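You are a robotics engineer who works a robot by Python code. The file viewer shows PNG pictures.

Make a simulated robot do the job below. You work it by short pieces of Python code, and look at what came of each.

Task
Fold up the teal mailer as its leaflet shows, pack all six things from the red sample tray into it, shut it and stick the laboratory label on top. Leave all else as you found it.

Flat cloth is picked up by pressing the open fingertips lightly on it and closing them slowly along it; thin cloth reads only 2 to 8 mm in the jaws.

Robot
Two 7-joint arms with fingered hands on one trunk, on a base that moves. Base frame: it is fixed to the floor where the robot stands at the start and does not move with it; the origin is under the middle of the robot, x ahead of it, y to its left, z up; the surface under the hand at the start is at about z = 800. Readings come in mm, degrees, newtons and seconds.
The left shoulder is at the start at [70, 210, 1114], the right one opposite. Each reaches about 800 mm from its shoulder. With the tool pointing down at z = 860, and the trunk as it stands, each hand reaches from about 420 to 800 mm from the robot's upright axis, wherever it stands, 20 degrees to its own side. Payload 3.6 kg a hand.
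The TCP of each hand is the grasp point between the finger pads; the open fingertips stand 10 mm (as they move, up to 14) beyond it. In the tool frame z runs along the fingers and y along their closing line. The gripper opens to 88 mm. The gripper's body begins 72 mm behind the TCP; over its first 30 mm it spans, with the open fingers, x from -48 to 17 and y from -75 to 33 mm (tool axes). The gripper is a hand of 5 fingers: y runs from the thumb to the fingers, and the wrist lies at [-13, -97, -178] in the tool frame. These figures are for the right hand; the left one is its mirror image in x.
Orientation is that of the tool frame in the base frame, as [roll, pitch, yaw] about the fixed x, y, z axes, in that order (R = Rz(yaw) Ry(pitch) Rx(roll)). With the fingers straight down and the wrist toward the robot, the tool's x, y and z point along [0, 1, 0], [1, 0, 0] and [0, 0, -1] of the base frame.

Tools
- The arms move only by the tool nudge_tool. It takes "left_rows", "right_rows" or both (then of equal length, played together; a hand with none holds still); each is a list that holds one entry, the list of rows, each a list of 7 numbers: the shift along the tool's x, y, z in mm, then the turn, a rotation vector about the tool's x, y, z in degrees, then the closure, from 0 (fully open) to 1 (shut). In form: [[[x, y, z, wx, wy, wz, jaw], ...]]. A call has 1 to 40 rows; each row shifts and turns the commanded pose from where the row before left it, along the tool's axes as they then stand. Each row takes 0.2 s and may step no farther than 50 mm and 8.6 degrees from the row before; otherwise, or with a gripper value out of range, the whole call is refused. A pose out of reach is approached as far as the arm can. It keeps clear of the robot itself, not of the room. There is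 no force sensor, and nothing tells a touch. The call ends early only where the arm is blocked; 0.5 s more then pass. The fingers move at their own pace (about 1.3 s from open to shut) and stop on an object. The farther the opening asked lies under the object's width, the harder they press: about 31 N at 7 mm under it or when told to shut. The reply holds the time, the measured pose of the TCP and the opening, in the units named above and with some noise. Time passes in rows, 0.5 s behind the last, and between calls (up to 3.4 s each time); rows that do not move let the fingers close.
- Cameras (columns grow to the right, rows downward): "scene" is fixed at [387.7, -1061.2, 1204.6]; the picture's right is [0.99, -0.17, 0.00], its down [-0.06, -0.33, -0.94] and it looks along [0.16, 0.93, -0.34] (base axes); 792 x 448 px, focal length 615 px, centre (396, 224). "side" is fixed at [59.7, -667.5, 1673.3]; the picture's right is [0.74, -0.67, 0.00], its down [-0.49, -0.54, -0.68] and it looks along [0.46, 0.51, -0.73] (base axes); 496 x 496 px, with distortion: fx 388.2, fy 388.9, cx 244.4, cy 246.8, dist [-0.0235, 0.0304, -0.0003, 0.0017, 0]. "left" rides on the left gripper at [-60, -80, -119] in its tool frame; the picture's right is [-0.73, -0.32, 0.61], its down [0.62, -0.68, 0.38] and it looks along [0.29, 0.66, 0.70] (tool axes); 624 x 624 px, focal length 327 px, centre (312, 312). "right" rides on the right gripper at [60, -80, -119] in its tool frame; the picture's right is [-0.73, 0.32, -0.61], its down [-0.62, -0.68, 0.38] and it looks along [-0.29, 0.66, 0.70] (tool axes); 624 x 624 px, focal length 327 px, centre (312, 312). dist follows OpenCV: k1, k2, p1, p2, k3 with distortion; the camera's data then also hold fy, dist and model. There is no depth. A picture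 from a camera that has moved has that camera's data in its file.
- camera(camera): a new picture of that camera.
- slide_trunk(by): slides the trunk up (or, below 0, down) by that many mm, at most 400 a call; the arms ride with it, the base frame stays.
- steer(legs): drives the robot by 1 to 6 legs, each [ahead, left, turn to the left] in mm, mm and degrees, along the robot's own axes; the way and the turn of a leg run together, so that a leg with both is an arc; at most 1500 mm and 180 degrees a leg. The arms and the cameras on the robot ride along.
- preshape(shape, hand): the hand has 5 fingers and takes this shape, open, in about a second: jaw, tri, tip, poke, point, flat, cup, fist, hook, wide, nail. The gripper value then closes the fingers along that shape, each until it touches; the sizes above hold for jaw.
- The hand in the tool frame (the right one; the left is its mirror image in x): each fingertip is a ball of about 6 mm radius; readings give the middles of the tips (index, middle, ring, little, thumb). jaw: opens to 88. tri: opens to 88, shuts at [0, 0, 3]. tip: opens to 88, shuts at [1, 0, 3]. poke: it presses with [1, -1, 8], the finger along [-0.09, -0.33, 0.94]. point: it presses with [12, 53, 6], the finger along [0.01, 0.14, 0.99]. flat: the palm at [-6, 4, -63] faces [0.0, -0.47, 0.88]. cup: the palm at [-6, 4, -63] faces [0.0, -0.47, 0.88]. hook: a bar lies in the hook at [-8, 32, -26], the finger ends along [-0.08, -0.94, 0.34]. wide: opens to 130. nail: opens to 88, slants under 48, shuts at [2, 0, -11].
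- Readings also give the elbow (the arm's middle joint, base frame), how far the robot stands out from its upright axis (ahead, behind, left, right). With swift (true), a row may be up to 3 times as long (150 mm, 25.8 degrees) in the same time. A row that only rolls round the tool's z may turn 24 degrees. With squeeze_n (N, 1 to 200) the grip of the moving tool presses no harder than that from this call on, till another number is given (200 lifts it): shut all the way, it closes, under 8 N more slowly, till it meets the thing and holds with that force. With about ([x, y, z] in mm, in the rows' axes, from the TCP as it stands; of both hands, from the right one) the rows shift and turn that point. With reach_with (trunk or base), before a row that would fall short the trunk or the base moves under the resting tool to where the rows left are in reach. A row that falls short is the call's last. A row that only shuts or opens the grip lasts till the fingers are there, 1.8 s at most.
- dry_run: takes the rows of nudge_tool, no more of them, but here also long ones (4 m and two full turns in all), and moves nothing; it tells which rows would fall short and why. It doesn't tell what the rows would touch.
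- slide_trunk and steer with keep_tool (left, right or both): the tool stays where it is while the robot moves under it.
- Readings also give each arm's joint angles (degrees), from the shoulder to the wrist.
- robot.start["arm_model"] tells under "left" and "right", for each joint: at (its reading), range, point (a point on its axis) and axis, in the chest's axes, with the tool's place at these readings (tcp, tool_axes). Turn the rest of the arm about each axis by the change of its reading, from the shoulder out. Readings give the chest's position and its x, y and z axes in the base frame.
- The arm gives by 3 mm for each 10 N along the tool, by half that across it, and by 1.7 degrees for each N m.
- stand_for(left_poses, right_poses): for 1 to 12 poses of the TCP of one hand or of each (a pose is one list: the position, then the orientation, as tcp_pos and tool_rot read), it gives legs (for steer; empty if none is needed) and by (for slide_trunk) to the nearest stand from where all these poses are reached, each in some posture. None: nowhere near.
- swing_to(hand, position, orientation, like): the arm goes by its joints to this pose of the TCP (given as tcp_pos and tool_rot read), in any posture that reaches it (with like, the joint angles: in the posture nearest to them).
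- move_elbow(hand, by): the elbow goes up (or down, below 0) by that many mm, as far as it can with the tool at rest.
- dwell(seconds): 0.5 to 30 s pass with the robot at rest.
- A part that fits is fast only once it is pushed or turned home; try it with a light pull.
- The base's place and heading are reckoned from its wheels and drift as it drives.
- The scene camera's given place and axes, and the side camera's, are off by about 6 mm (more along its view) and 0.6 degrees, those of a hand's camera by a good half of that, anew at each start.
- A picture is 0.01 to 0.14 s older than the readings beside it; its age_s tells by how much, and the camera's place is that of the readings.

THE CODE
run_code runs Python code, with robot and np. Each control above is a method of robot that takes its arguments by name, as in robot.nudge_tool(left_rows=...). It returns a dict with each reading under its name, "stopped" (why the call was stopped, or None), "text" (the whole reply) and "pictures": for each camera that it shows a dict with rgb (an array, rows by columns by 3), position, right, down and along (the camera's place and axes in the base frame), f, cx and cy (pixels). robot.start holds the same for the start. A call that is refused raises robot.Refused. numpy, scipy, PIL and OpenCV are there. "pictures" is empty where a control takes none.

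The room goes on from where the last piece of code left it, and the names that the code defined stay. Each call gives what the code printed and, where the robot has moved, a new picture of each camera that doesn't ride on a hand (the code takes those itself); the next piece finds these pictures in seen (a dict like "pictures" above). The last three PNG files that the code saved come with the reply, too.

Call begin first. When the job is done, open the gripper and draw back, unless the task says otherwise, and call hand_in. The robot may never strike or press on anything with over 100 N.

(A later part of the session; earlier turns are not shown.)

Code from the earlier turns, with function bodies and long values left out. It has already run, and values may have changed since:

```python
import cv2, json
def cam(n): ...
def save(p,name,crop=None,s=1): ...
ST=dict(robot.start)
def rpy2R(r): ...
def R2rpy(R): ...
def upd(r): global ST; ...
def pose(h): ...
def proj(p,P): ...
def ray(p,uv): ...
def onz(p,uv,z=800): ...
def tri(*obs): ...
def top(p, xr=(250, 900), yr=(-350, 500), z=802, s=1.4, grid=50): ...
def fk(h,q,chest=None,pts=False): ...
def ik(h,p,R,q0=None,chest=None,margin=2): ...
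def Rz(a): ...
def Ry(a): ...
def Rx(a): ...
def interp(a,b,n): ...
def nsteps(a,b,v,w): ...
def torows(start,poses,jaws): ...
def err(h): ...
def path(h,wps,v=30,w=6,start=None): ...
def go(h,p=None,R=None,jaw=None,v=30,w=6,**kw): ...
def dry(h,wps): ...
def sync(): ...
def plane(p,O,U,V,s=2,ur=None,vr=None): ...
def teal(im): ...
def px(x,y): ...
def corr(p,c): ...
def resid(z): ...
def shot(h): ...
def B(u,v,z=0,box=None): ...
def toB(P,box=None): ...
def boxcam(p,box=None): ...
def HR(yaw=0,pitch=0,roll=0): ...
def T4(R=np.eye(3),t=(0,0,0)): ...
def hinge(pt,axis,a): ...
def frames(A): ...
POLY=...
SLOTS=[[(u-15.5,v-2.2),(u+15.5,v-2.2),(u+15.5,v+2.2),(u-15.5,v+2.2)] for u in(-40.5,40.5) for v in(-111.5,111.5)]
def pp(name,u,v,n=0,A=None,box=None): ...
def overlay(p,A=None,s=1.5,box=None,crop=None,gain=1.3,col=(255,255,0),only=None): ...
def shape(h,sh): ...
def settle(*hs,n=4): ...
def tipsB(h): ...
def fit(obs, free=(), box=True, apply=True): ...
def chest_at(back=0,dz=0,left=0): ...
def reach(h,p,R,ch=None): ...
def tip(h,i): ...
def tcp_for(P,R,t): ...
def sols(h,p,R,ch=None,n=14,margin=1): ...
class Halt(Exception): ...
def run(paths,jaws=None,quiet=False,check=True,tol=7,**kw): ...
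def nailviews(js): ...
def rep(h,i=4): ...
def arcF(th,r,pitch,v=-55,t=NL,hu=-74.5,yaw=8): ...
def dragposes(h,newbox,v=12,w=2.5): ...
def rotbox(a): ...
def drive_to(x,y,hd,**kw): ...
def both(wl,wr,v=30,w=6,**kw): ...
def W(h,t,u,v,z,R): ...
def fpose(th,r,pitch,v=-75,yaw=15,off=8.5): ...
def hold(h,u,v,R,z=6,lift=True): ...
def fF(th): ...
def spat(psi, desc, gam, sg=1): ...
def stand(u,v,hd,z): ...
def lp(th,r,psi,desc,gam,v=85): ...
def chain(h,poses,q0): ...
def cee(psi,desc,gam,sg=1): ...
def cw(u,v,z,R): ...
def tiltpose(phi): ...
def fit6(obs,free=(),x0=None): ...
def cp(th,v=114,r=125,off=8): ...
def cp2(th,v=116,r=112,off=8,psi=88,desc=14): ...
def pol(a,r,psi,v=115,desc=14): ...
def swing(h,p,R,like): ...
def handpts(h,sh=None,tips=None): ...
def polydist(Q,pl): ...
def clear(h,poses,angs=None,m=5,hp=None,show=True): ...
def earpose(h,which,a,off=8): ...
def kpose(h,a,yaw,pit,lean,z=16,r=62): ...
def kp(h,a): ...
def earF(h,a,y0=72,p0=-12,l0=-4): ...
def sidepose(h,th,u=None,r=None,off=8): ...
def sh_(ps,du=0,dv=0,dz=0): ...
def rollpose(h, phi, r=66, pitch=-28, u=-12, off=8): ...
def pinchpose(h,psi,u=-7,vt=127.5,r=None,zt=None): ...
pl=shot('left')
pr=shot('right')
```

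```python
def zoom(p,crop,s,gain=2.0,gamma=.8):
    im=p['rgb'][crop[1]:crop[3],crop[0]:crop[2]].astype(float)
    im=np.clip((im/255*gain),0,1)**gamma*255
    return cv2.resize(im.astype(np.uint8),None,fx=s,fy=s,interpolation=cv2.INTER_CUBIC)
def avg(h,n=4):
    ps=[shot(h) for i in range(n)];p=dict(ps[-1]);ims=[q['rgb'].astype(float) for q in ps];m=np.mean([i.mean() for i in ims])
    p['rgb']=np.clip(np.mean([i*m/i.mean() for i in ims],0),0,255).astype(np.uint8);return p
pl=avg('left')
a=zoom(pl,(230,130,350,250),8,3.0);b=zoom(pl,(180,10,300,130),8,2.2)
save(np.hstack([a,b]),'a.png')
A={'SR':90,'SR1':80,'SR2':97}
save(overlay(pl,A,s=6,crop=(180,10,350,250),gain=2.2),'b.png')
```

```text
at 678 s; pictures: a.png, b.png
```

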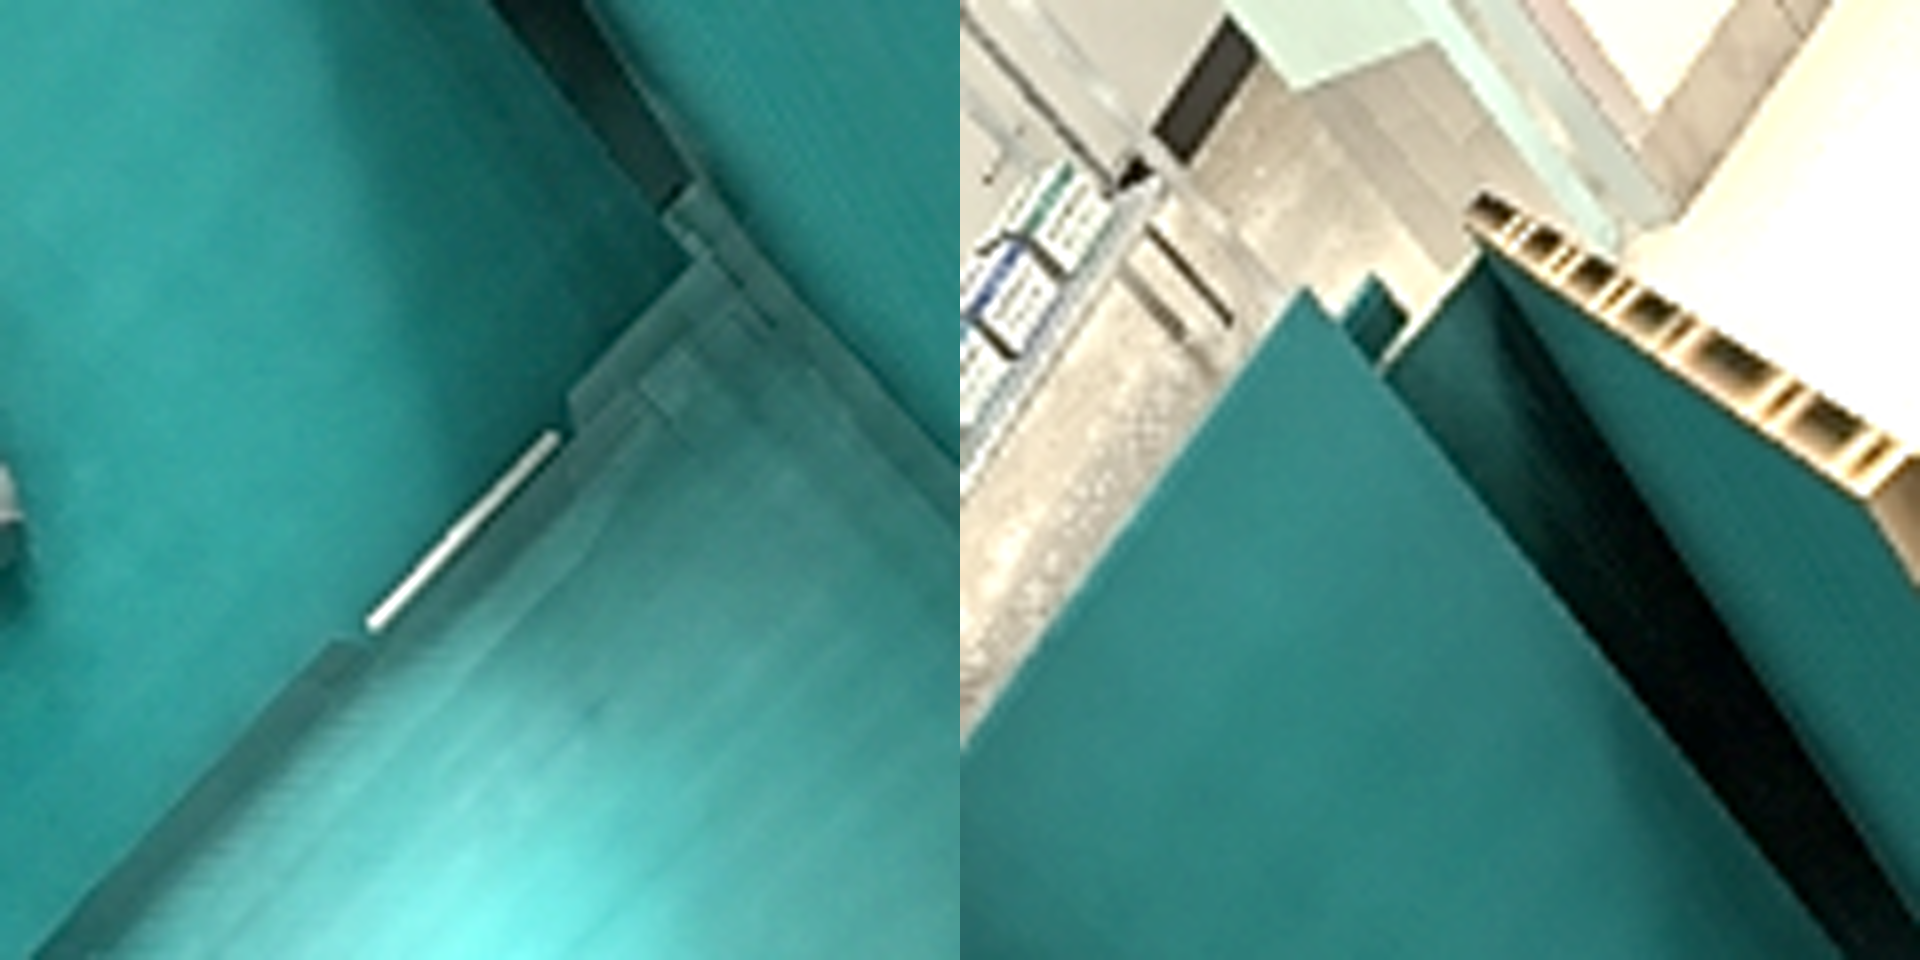

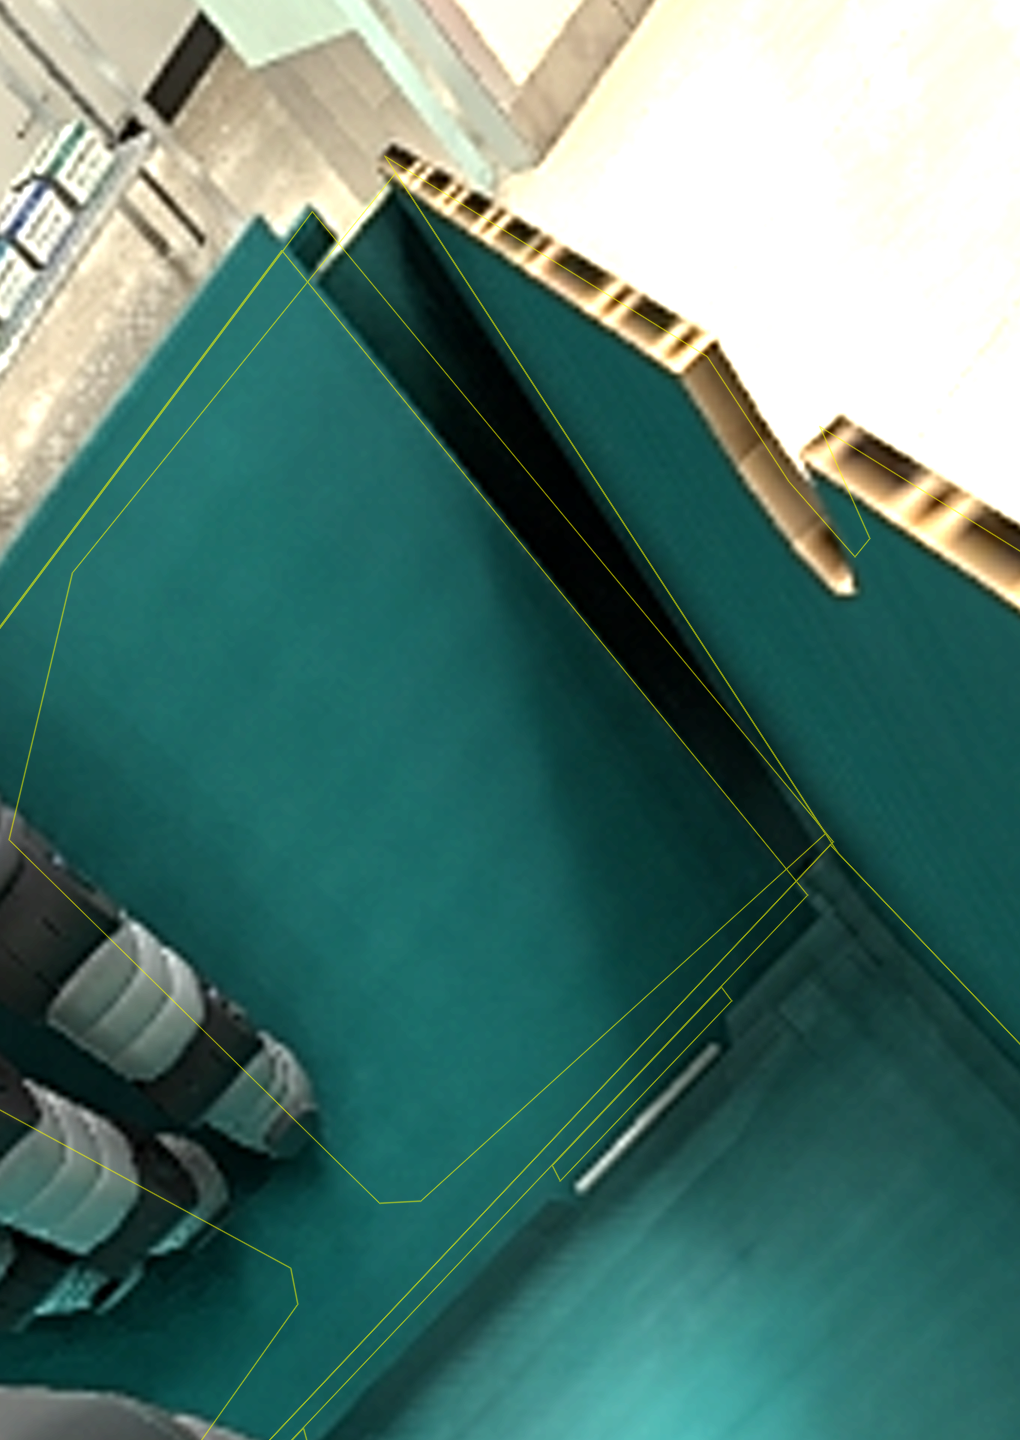

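```python
go('right',jaw=1-19/88);upd(robot.dwell(seconds=.8));print(ST['right_finger_gap'])
Rr=HR(90,0)
for z in [38,32,26]:
    go('right',B(-7,-117,z),Rr,v=3);print(tipsB('right')[[0,1,4]].ravel())
pl=avg('left',2);pr=shot('right')
save(zoom(pl,(60,10,360,280),4,2.2),'a.png');save(pr,'b.png',crop=(80,120,560,560),s=2.2)
```

```text
right B [  -6.7 -114.6   46.6] err [0.6 2.1 1.6] [ 0.1 -0.1 -0. ] gap 24.9 q [  92.   30. -120.   80.  -43.   39.  111.]
23.9
right B [  -6.7 -113.9   41.1] err [0.9 3.  3.1] [ 0.2 -0.1 -0.2] gap 22.4 q [  91.   30. -120.   79.  -43.   39.  110.]
[ -11.8  -97.6   37.3    4.3  -97.    36.4   -6.9 -131.2   40.2]
right B [  -7.5 -114.6   35.1] err [-0.   2.5  3.1] [ 0.3 -0.1 -0.1] gap 23.7 q [  90.   30. -120.   79.  -43.   39.  110.]
[ -11.   -97.5   31.7    1.9  -97.1   32.    -7.7 -131.9   34.2]
right B [  -6.3 -113.4   29.4] err [1.3 3.5 3.4] [ 0.2 -0.  -0.1] gap 23.4 q [  90.   29. -120.   78.  -43.   38.  110.]
[ -12.2  -97.    25.6    3.3  -95.3   24.9   -6.6 -130.7   28.5]
at 685 s; pictures: scene, side, a.png, b.png
```

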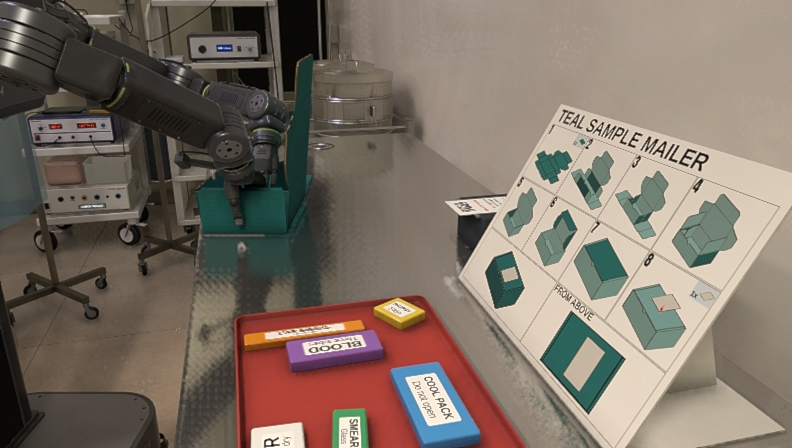

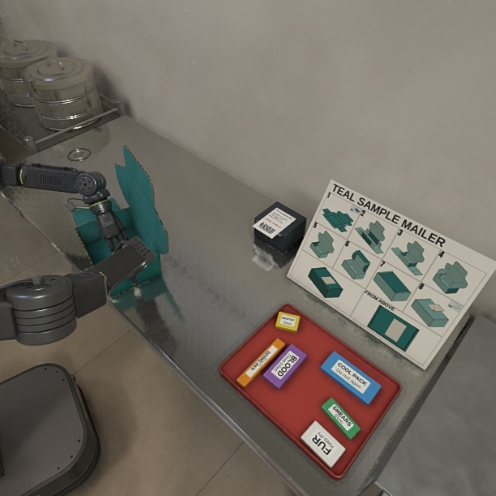

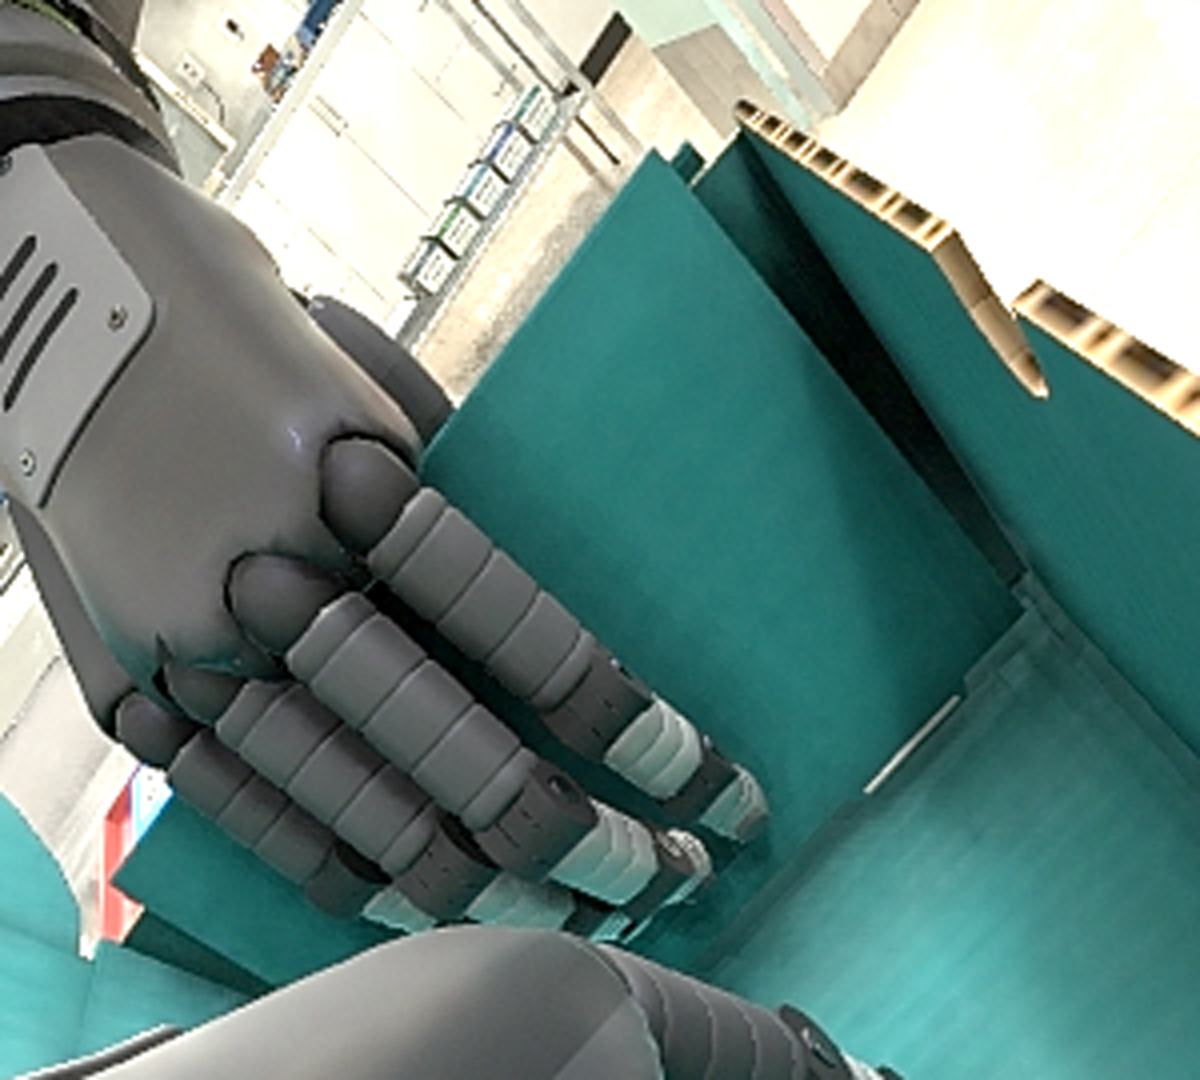

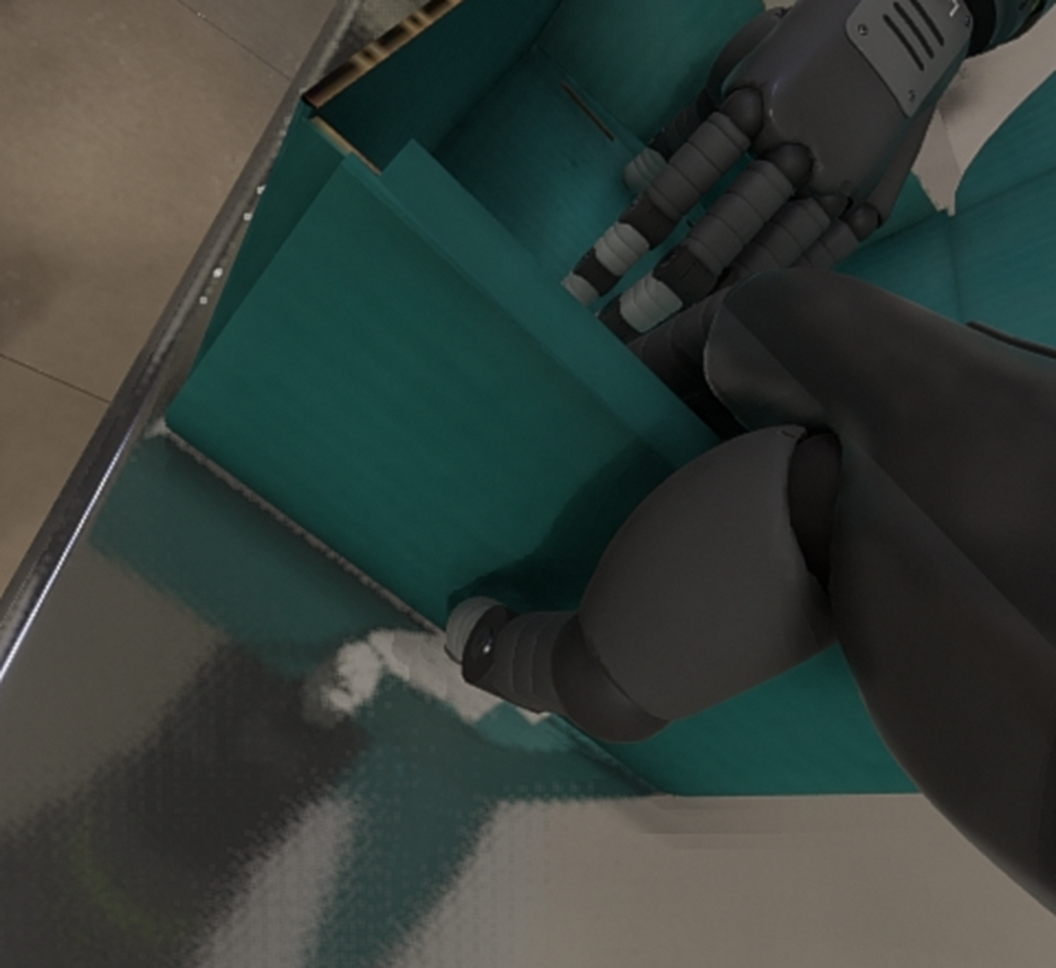

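```python
go('right',B(-7,-118,28),Rr,v=3)
go('right',jaw=1.0);upd(robot.dwell(seconds=1.5))
print(ST['right_finger_gap'],tipsB('right').ravel(),err('right')[0])
pl=avg('left',3);pr=shot('right')
save(zoom(pl,(60,10,360,280),4,2.2),'a.png');save(pr,'b.png',crop=(80,120,560,560),s=2.2)
```

```text
right B [  -6.3 -113.8   29.6] err [1.4 4.  1.6] [-0.  -0.1  0.1] gap 23.5 q [  90.   29. -120.   78.  -43.   39.  110.]
right B [  -8.3 -116.7   25.8] err [-1.1  1.5 -2.2] [-0.1 -0.1 -0. ] gap 15.4 q [  89.   30. -120.   78.  -43.   39.  109.]
10.0 [ -11.8 -103.6   25.5   -0.  -104.3   24.5   12.7 -104.8   28.1   26.6 -104.5   37.5   -9.  -120.5   25.5] [-1.4  3.1 -1.2]
at 690 s; pictures: scene, side, a.png, b.png
```

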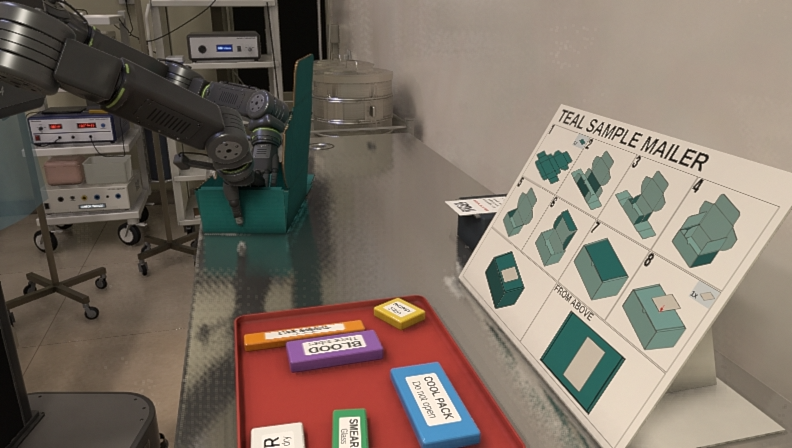

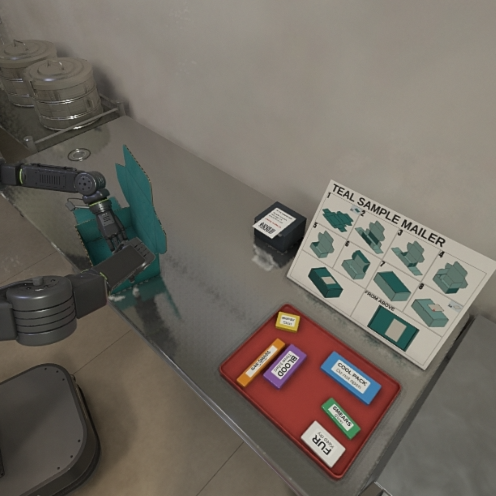

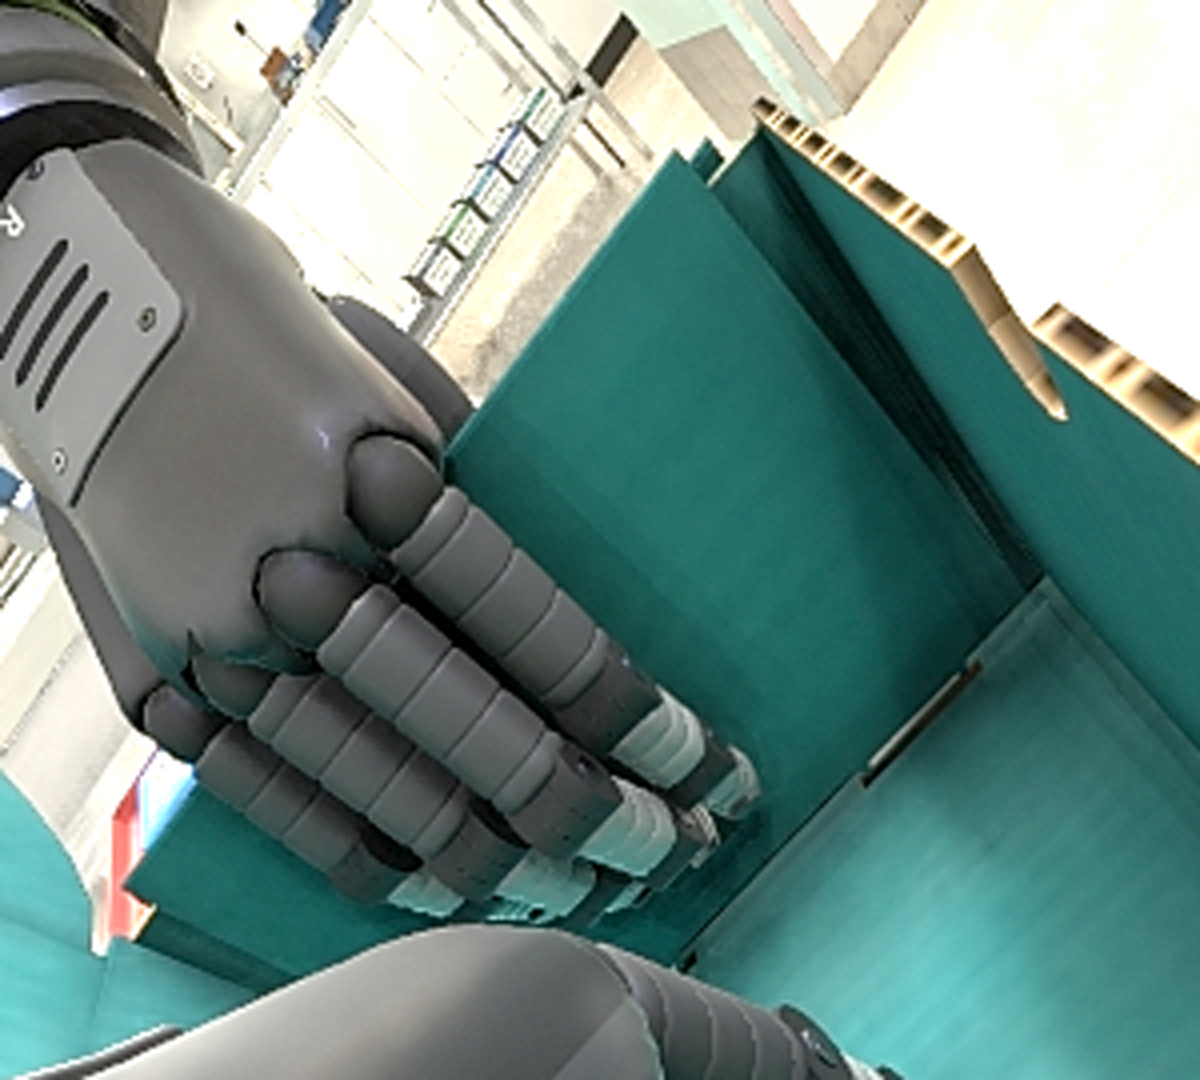

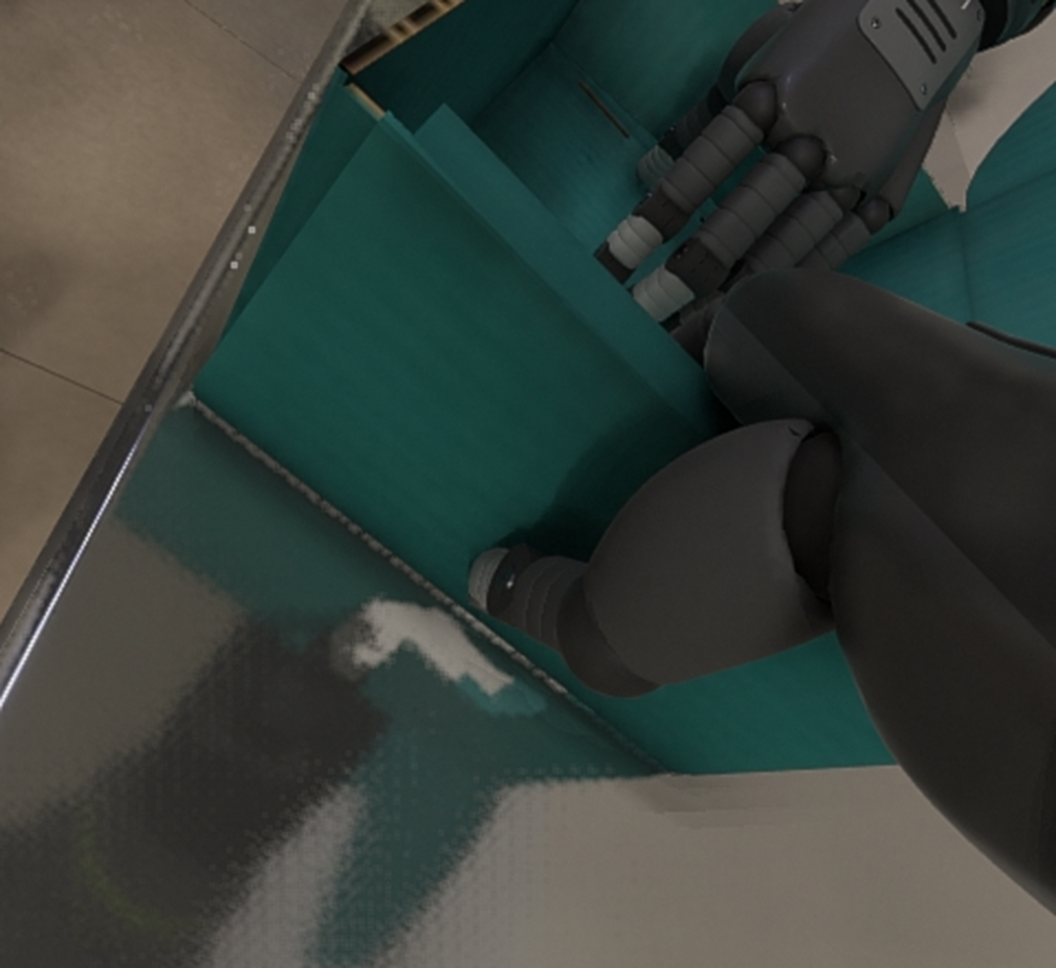

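```python
go('right',jaw=1-30/88);upd(robot.dwell(seconds=1.0))
pl=avg('left',2);a=zoom(pl,(60,10,360,280),3,2.2)
go('right',B(-7,-118,60),Rr,v=8)
pl=avg('left',2);b=zoom(pl,(60,10,360,280),3,2.2)
save(np.hstack([a,b]),'a.png')
```

```text
right B [  -7.6 -116.5   28.5] err [-0.4  1.5  0.5] [-0.  -0.1 -0.1] gap 29.7 q [  90.   30. -120.   79.  -43.   38.  110.]
right B [  -6.  -116.3   62.2] err [1.2 1.5 2.2] [-0.  -0.2 -0.1] gap 31.2 q [  94.   31. -120.   81.  -43.   40.  112.]
at 697 s; pictures: scene, side, a.png
```

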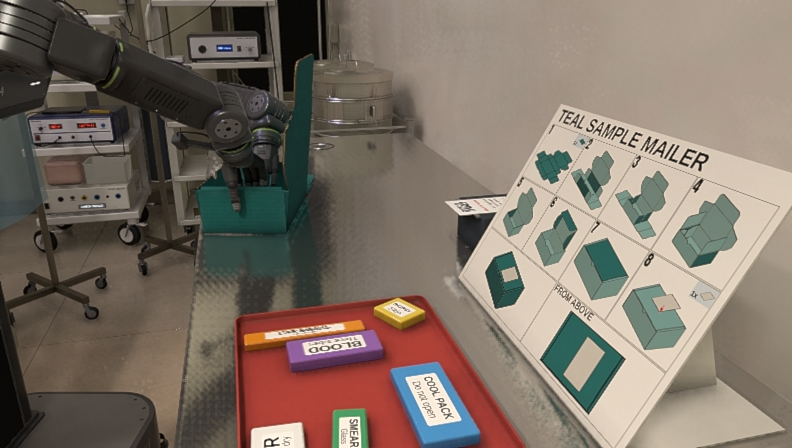

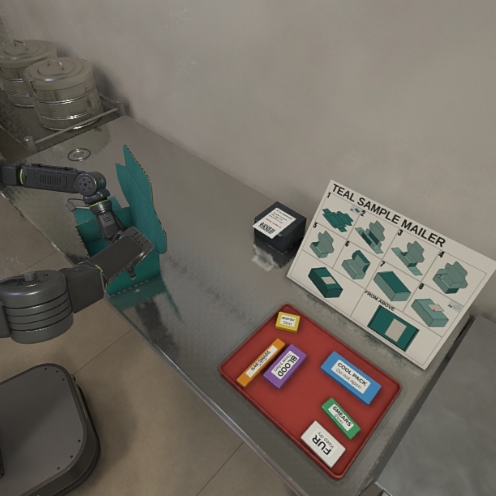

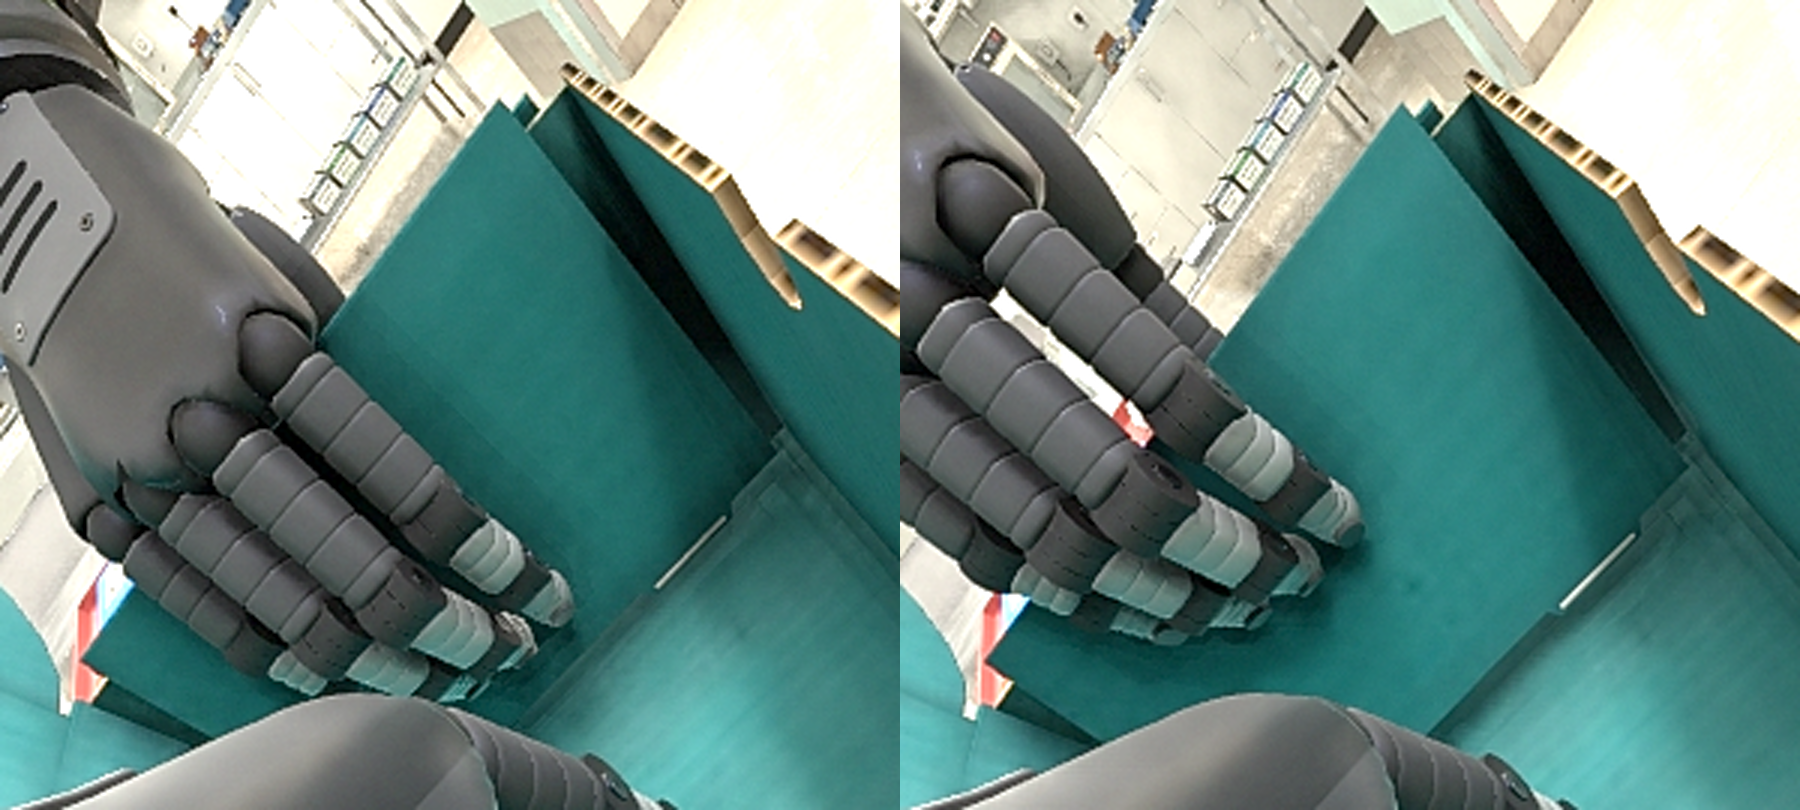

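```python
go('right',B(-7,-117,31),Rr,v=6)
go('right',jaw=1.0);upd(robot.dwell(seconds=1.5))
print(ST['right_finger_gap'],tipsB('right').ravel(),err('right')[0])
pl=avg('left',2);a=zoom(pl,(160,10,360,280),3,2.2);ims=[a]
for z in [26,21]:
    go('right',B(-7,-117,z),Rr,v=2,tol=12);print(tipsB('right').ravel())
    pl=avg('left',2);ims.append(zoom(pl,(160,10,360,280),3,2.2))
save(np.hstack(ims),'a.png');pr=shot('right');save(pr,'b.png',crop=(80,120,560,560),s=2.2)
```

```text
right B [  -7.  -115.    31.8] err [0.4 2.  0.8] [ 0. -0. -0.] gap 29.9 q [  90.   30. -120.   79.  -43.   39.  110.]
right B [  -6.5 -117.2   31.6] err [ 0.5 -0.2  0.6] [ 0.  -0.   0.1] gap 12.6 q [  90.   30. -120.   79.  -43.   39.  110.]
12.5 [ -12.5 -103.9   29.3    2.5 -102.    31.1   16.3 -102.2   32.3   29.8 -101.9   42.    -7.  -117.8   31. ] [ 0.4 -0.1  0.6]
right B [  -7.3 -117.    29.9] err [-0.3  0.1  3.9] [ 0.1 -0.2 -0.1] gap 12.5 q [  90.   30. -120.   78.  -43.   39.  110.]
[ -13.2 -103.8   27.6    0.1 -103.1   29.    15.4 -102.7   31.1   27.7 -101.8   39.9   -9.  -119.1   29.4]
right B [  -6.8 -118.    30.4] err [ 0.1 -1.   9.4] [ 0.2 -0.4 -0. ] gap 12.6 q [  89.   30. -120.   78.  -43.   39.  109.]
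[ -12.6 -104.8   28.1    0.6 -104.1   29.5   15.9 -103.7   31.7   28.3 -102.8   40.6   -8.5 -120.1   29.9]
at 708 s; pictures: scene, side, a.png, b.png
```

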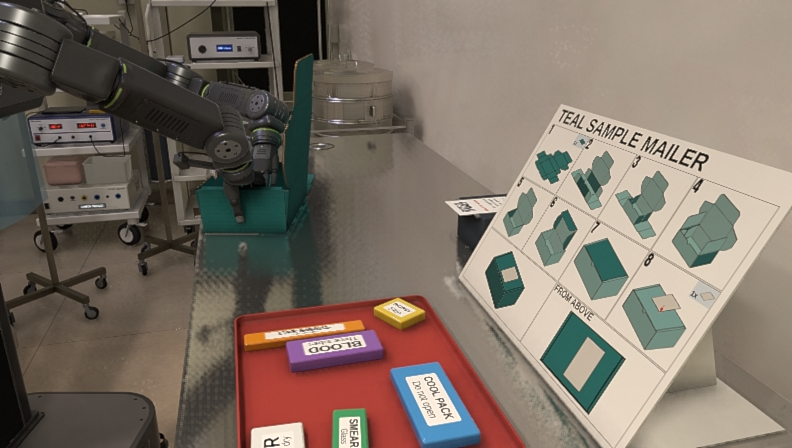

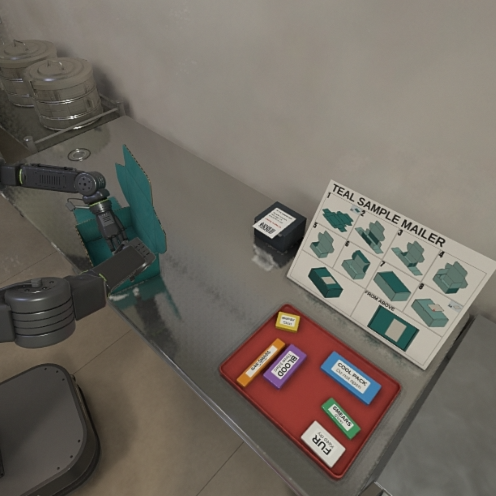

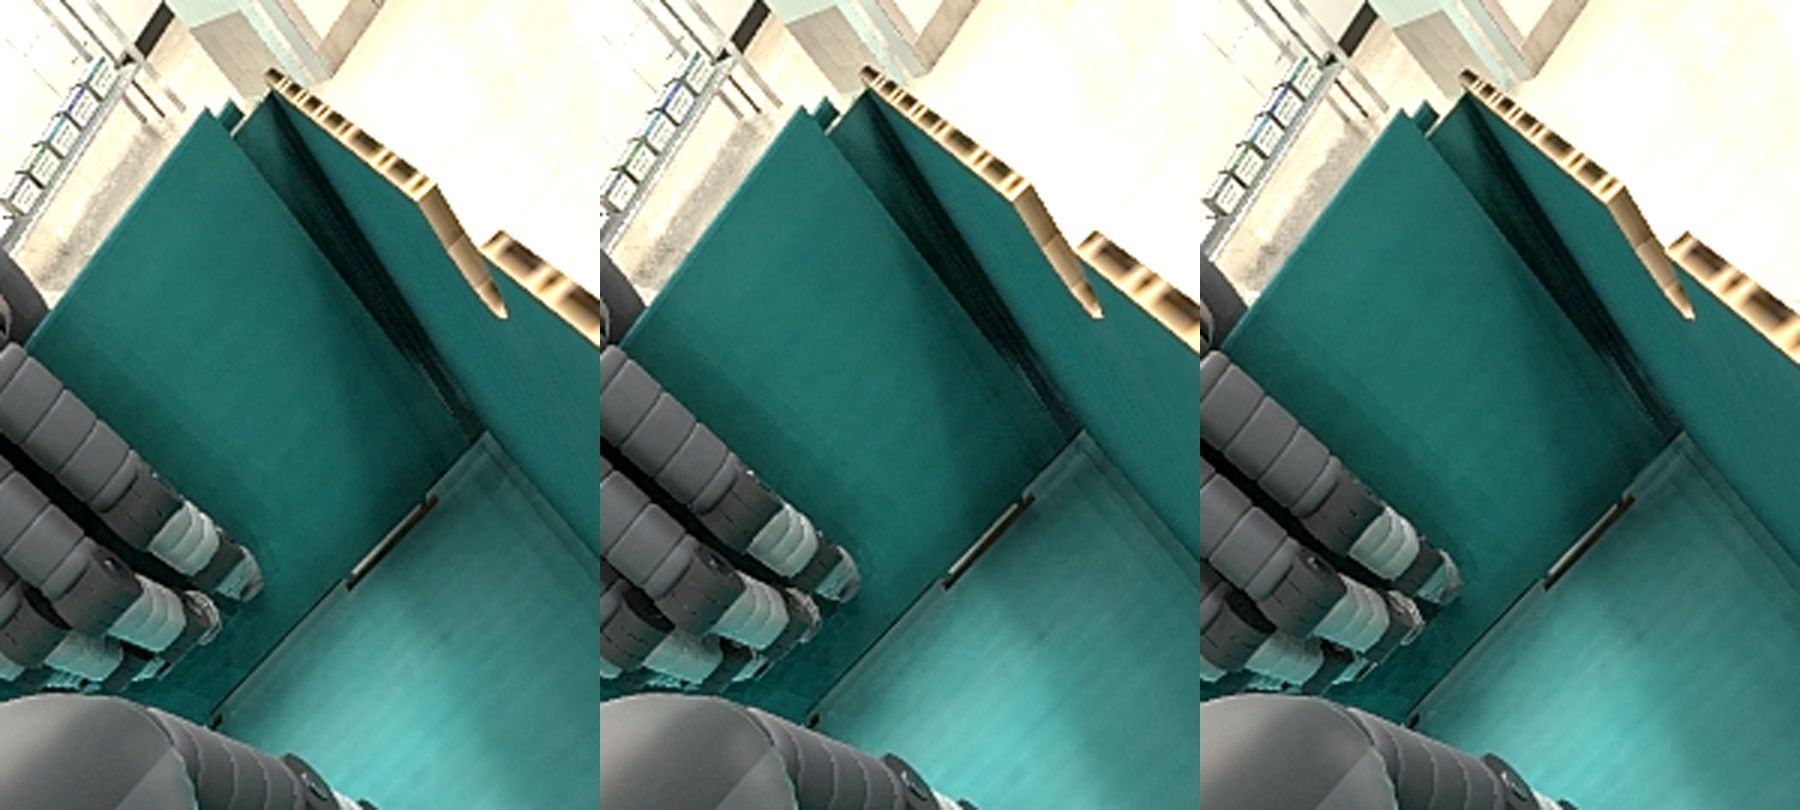

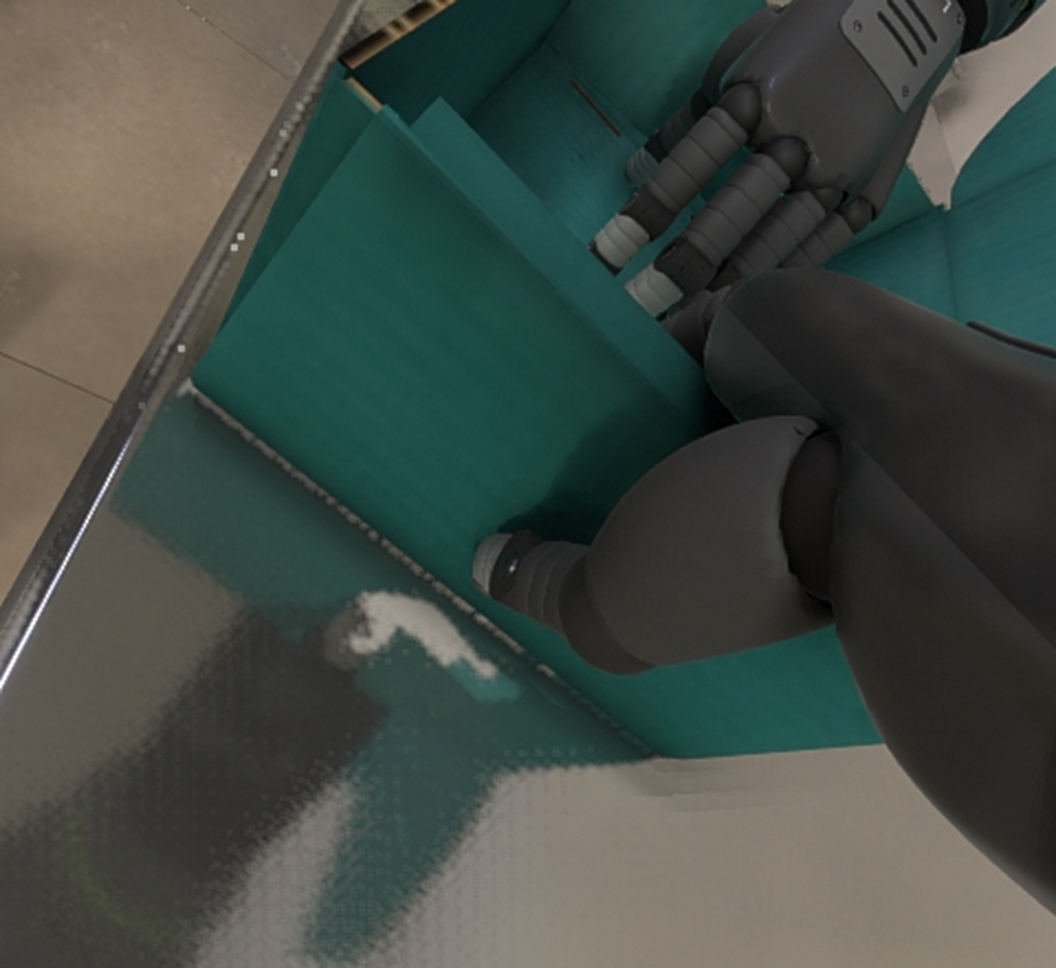

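```python
go('right',B(-7,-117,27),Rr,v=2,tol=12)
pl=avg('left',5);pr=avg('right',5)
a=zoom(pl,(205,20,275,80),12,2.2);b=zoom(pr,(220,135,300,207),10,2.2)
save(np.hstack([a,b]),'a.png')
save(zoom(pl,(220,140,340,260),9,3),'b.png')
print(POLY['SR'],POLY['SR1'],POLY['SR2'],POLY['eFR'],SLOTS)
```

```text
right B [  -6.4 -117.7   30.9] err [ 0.5 -0.8  3.9] [ 0.2 -0.1 -0. ] gap 12.1 q [  90.   30. -120.   78.  -43.   39.  109.]
[(-77.5, -118.5), (78.5, -118.5), (78.5, -201), (-77.5, -201)] [(-73, -201), (74, -201), (74, -208), (-73, -208)] [(-73, -208), (74, -208), (71, -288.5), (-71, -288.5)] [(-80, -115.5), (-79.5, -183), (-83, -187), (-141, -187), (-153.5, -163), (-157, -115.5)] [[(-56.0, -113.7), (-25.0, -113.7), (-25.0, -109.3), (-56.0, -109.3)], [(-56.0, 109.3), (-25.0, 109.3), (-25.0, 113.7), (-56.0, 113.7)], [(25.0, -113.7), (56.0, -113.7), (56.0, -109.3), (25.0, -109.3)], [(25.0, 109.3), (56.0, 109.3), (56.0, 113.7), (25.0, 113.7)]]
at 711 s; pictures: scene, side, a.png, b.png
```

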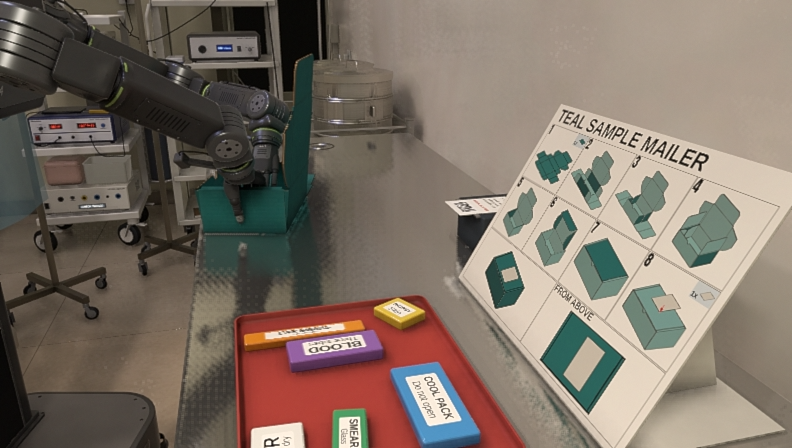

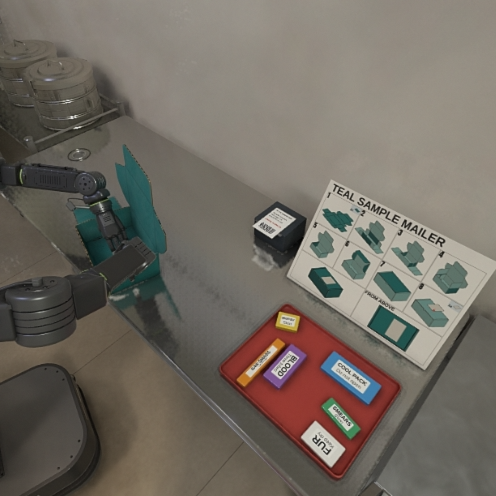

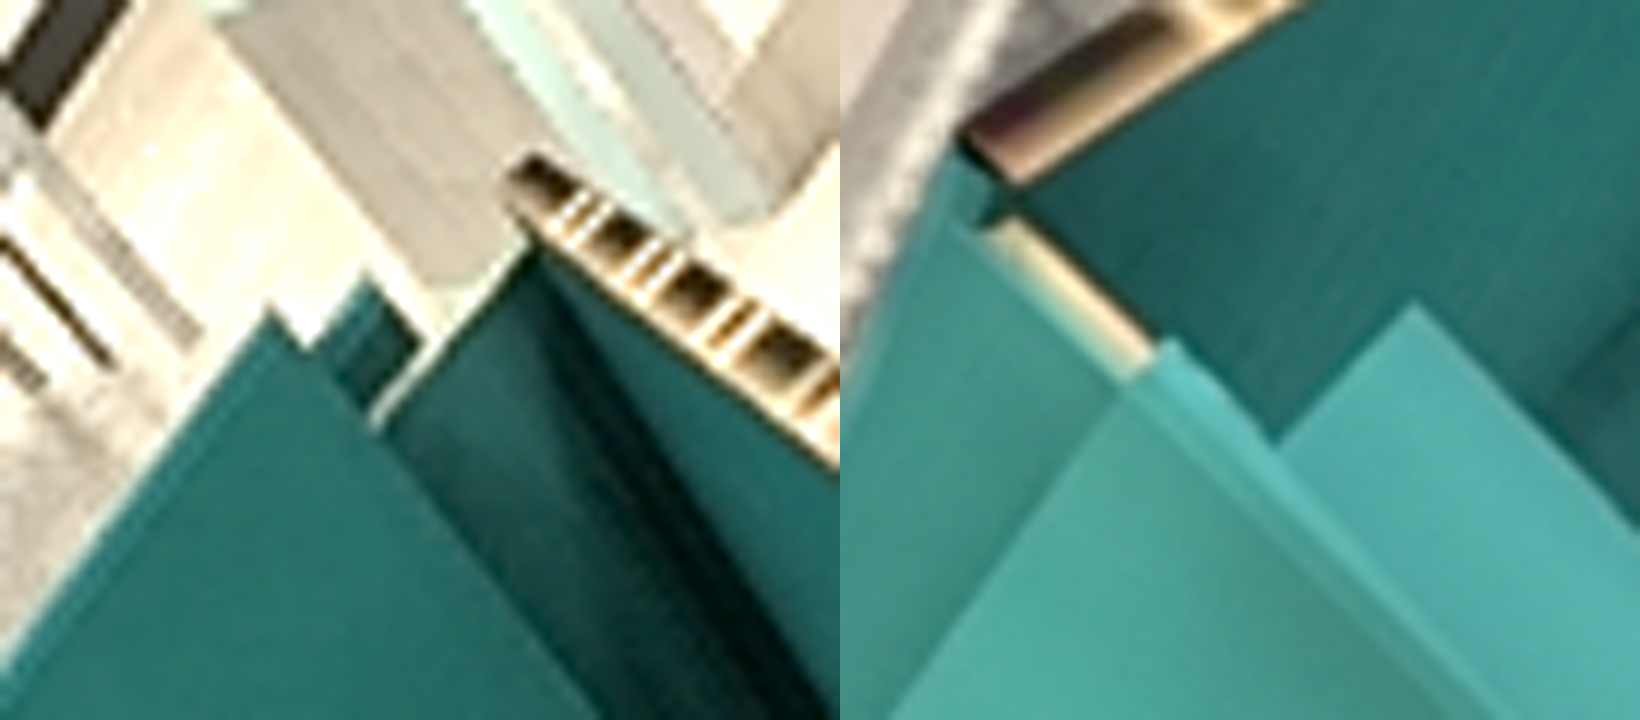

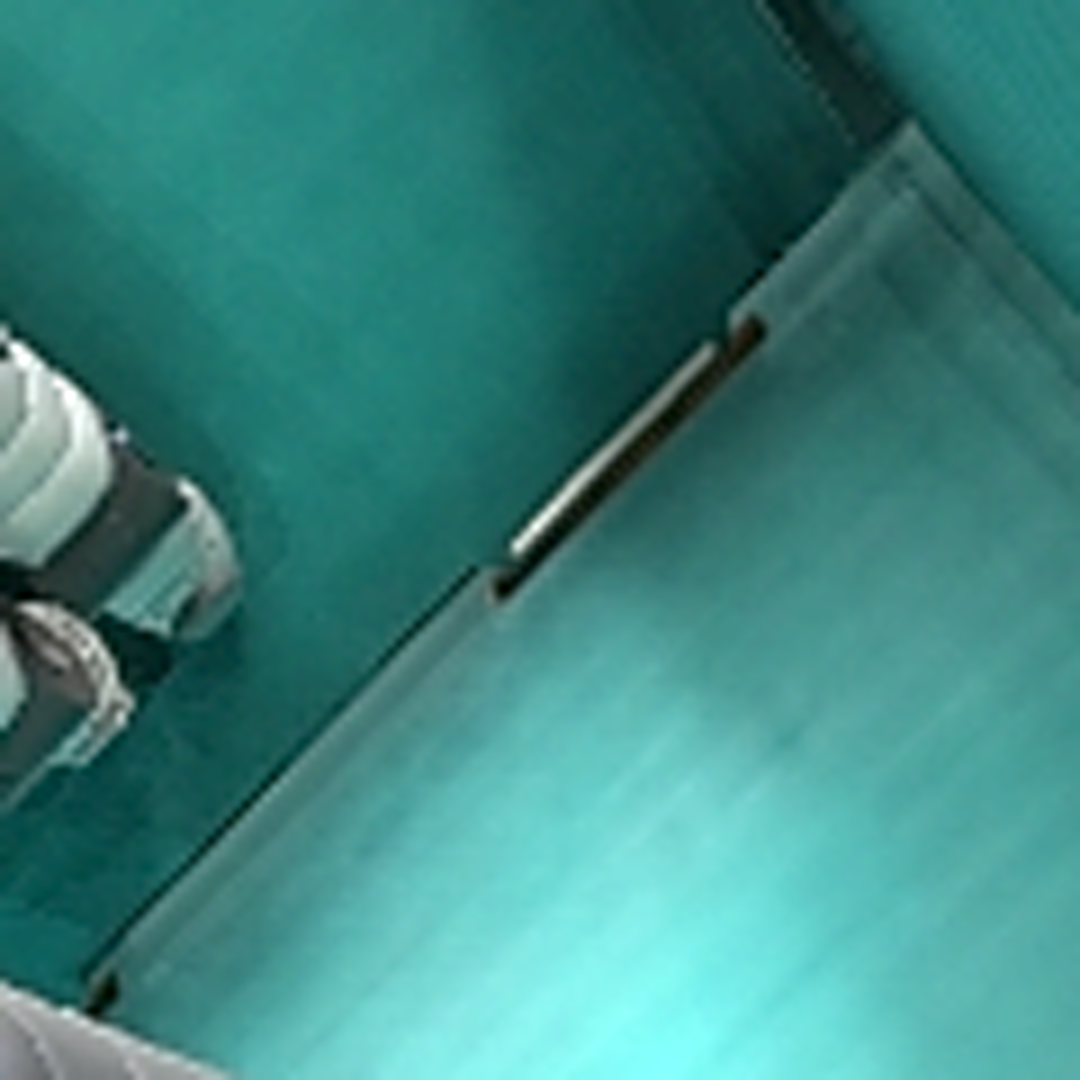

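```python
go('right',B(-7,-117,31),Rr,v=2,tol=12,jaw=1.0,squeeze_n=10);upd(robot.dwell(seconds=1))
ims=[];ims2=[]
for z in [30,24,18]:
    go('right',B(-7,-117,z),Rr,v=2,tol=14);print(tipsB('right').ravel())
    pl=avg('left',2);ims.append(zoom(pl,(200,10,340,260),4,2.4))
save(np.hstack(ims),'a.png');pr=shot('right');save(pr,'b.png',crop=(80,120,560,560),s=2.2)
```

```text
right B [  -7. -117.   32.] err [-0. -0.  1.] [-0.  0. -0.] gap 13.1 q [  90.   30. -120.   78.  -43.   39.  110.]
right B [  -7.  -116.9   32.3] err [-0.   0.1  2.3] [-0.  0. -0.] gap 12.2 q [  90.   30. -120.   79.  -43.   39.  110.]
[ -11.2 -102.    29.7    2.1 -101.8   29.9   16.6 -101.7   32.6   29.1 -103.5   42.9   -8.  -120.1   31.5]
right B [  -6.8 -117.3   29.2] err [ 0.2 -0.3  5.2] [-0.  -0.2 -0. ] gap 12.1 q [  89.   30. -120.   78.  -43.   39.  109.]
[ -11.7 -102.6   27.5    1.  -102.    27.3   17.8 -102.6   29.6   28.2 -101.9   39.3   -7.8 -120.5   28.4]
right B [  -5.4 -117.2   24.3] err [ 1.6 -0.4  6.3] [-0.  -0.2 -0.1] gap 12.0 q [  89.   29. -120.   77.  -43.   39.  109.]
[ -10.6 -103.3   22.5    2.4 -101.9   22.4   19.2 -102.5   24.7   29.6 -101.8   34.4   -6.4 -120.4   23.5]
at 718 s; pictures: scene, side, a.png, b.png
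```

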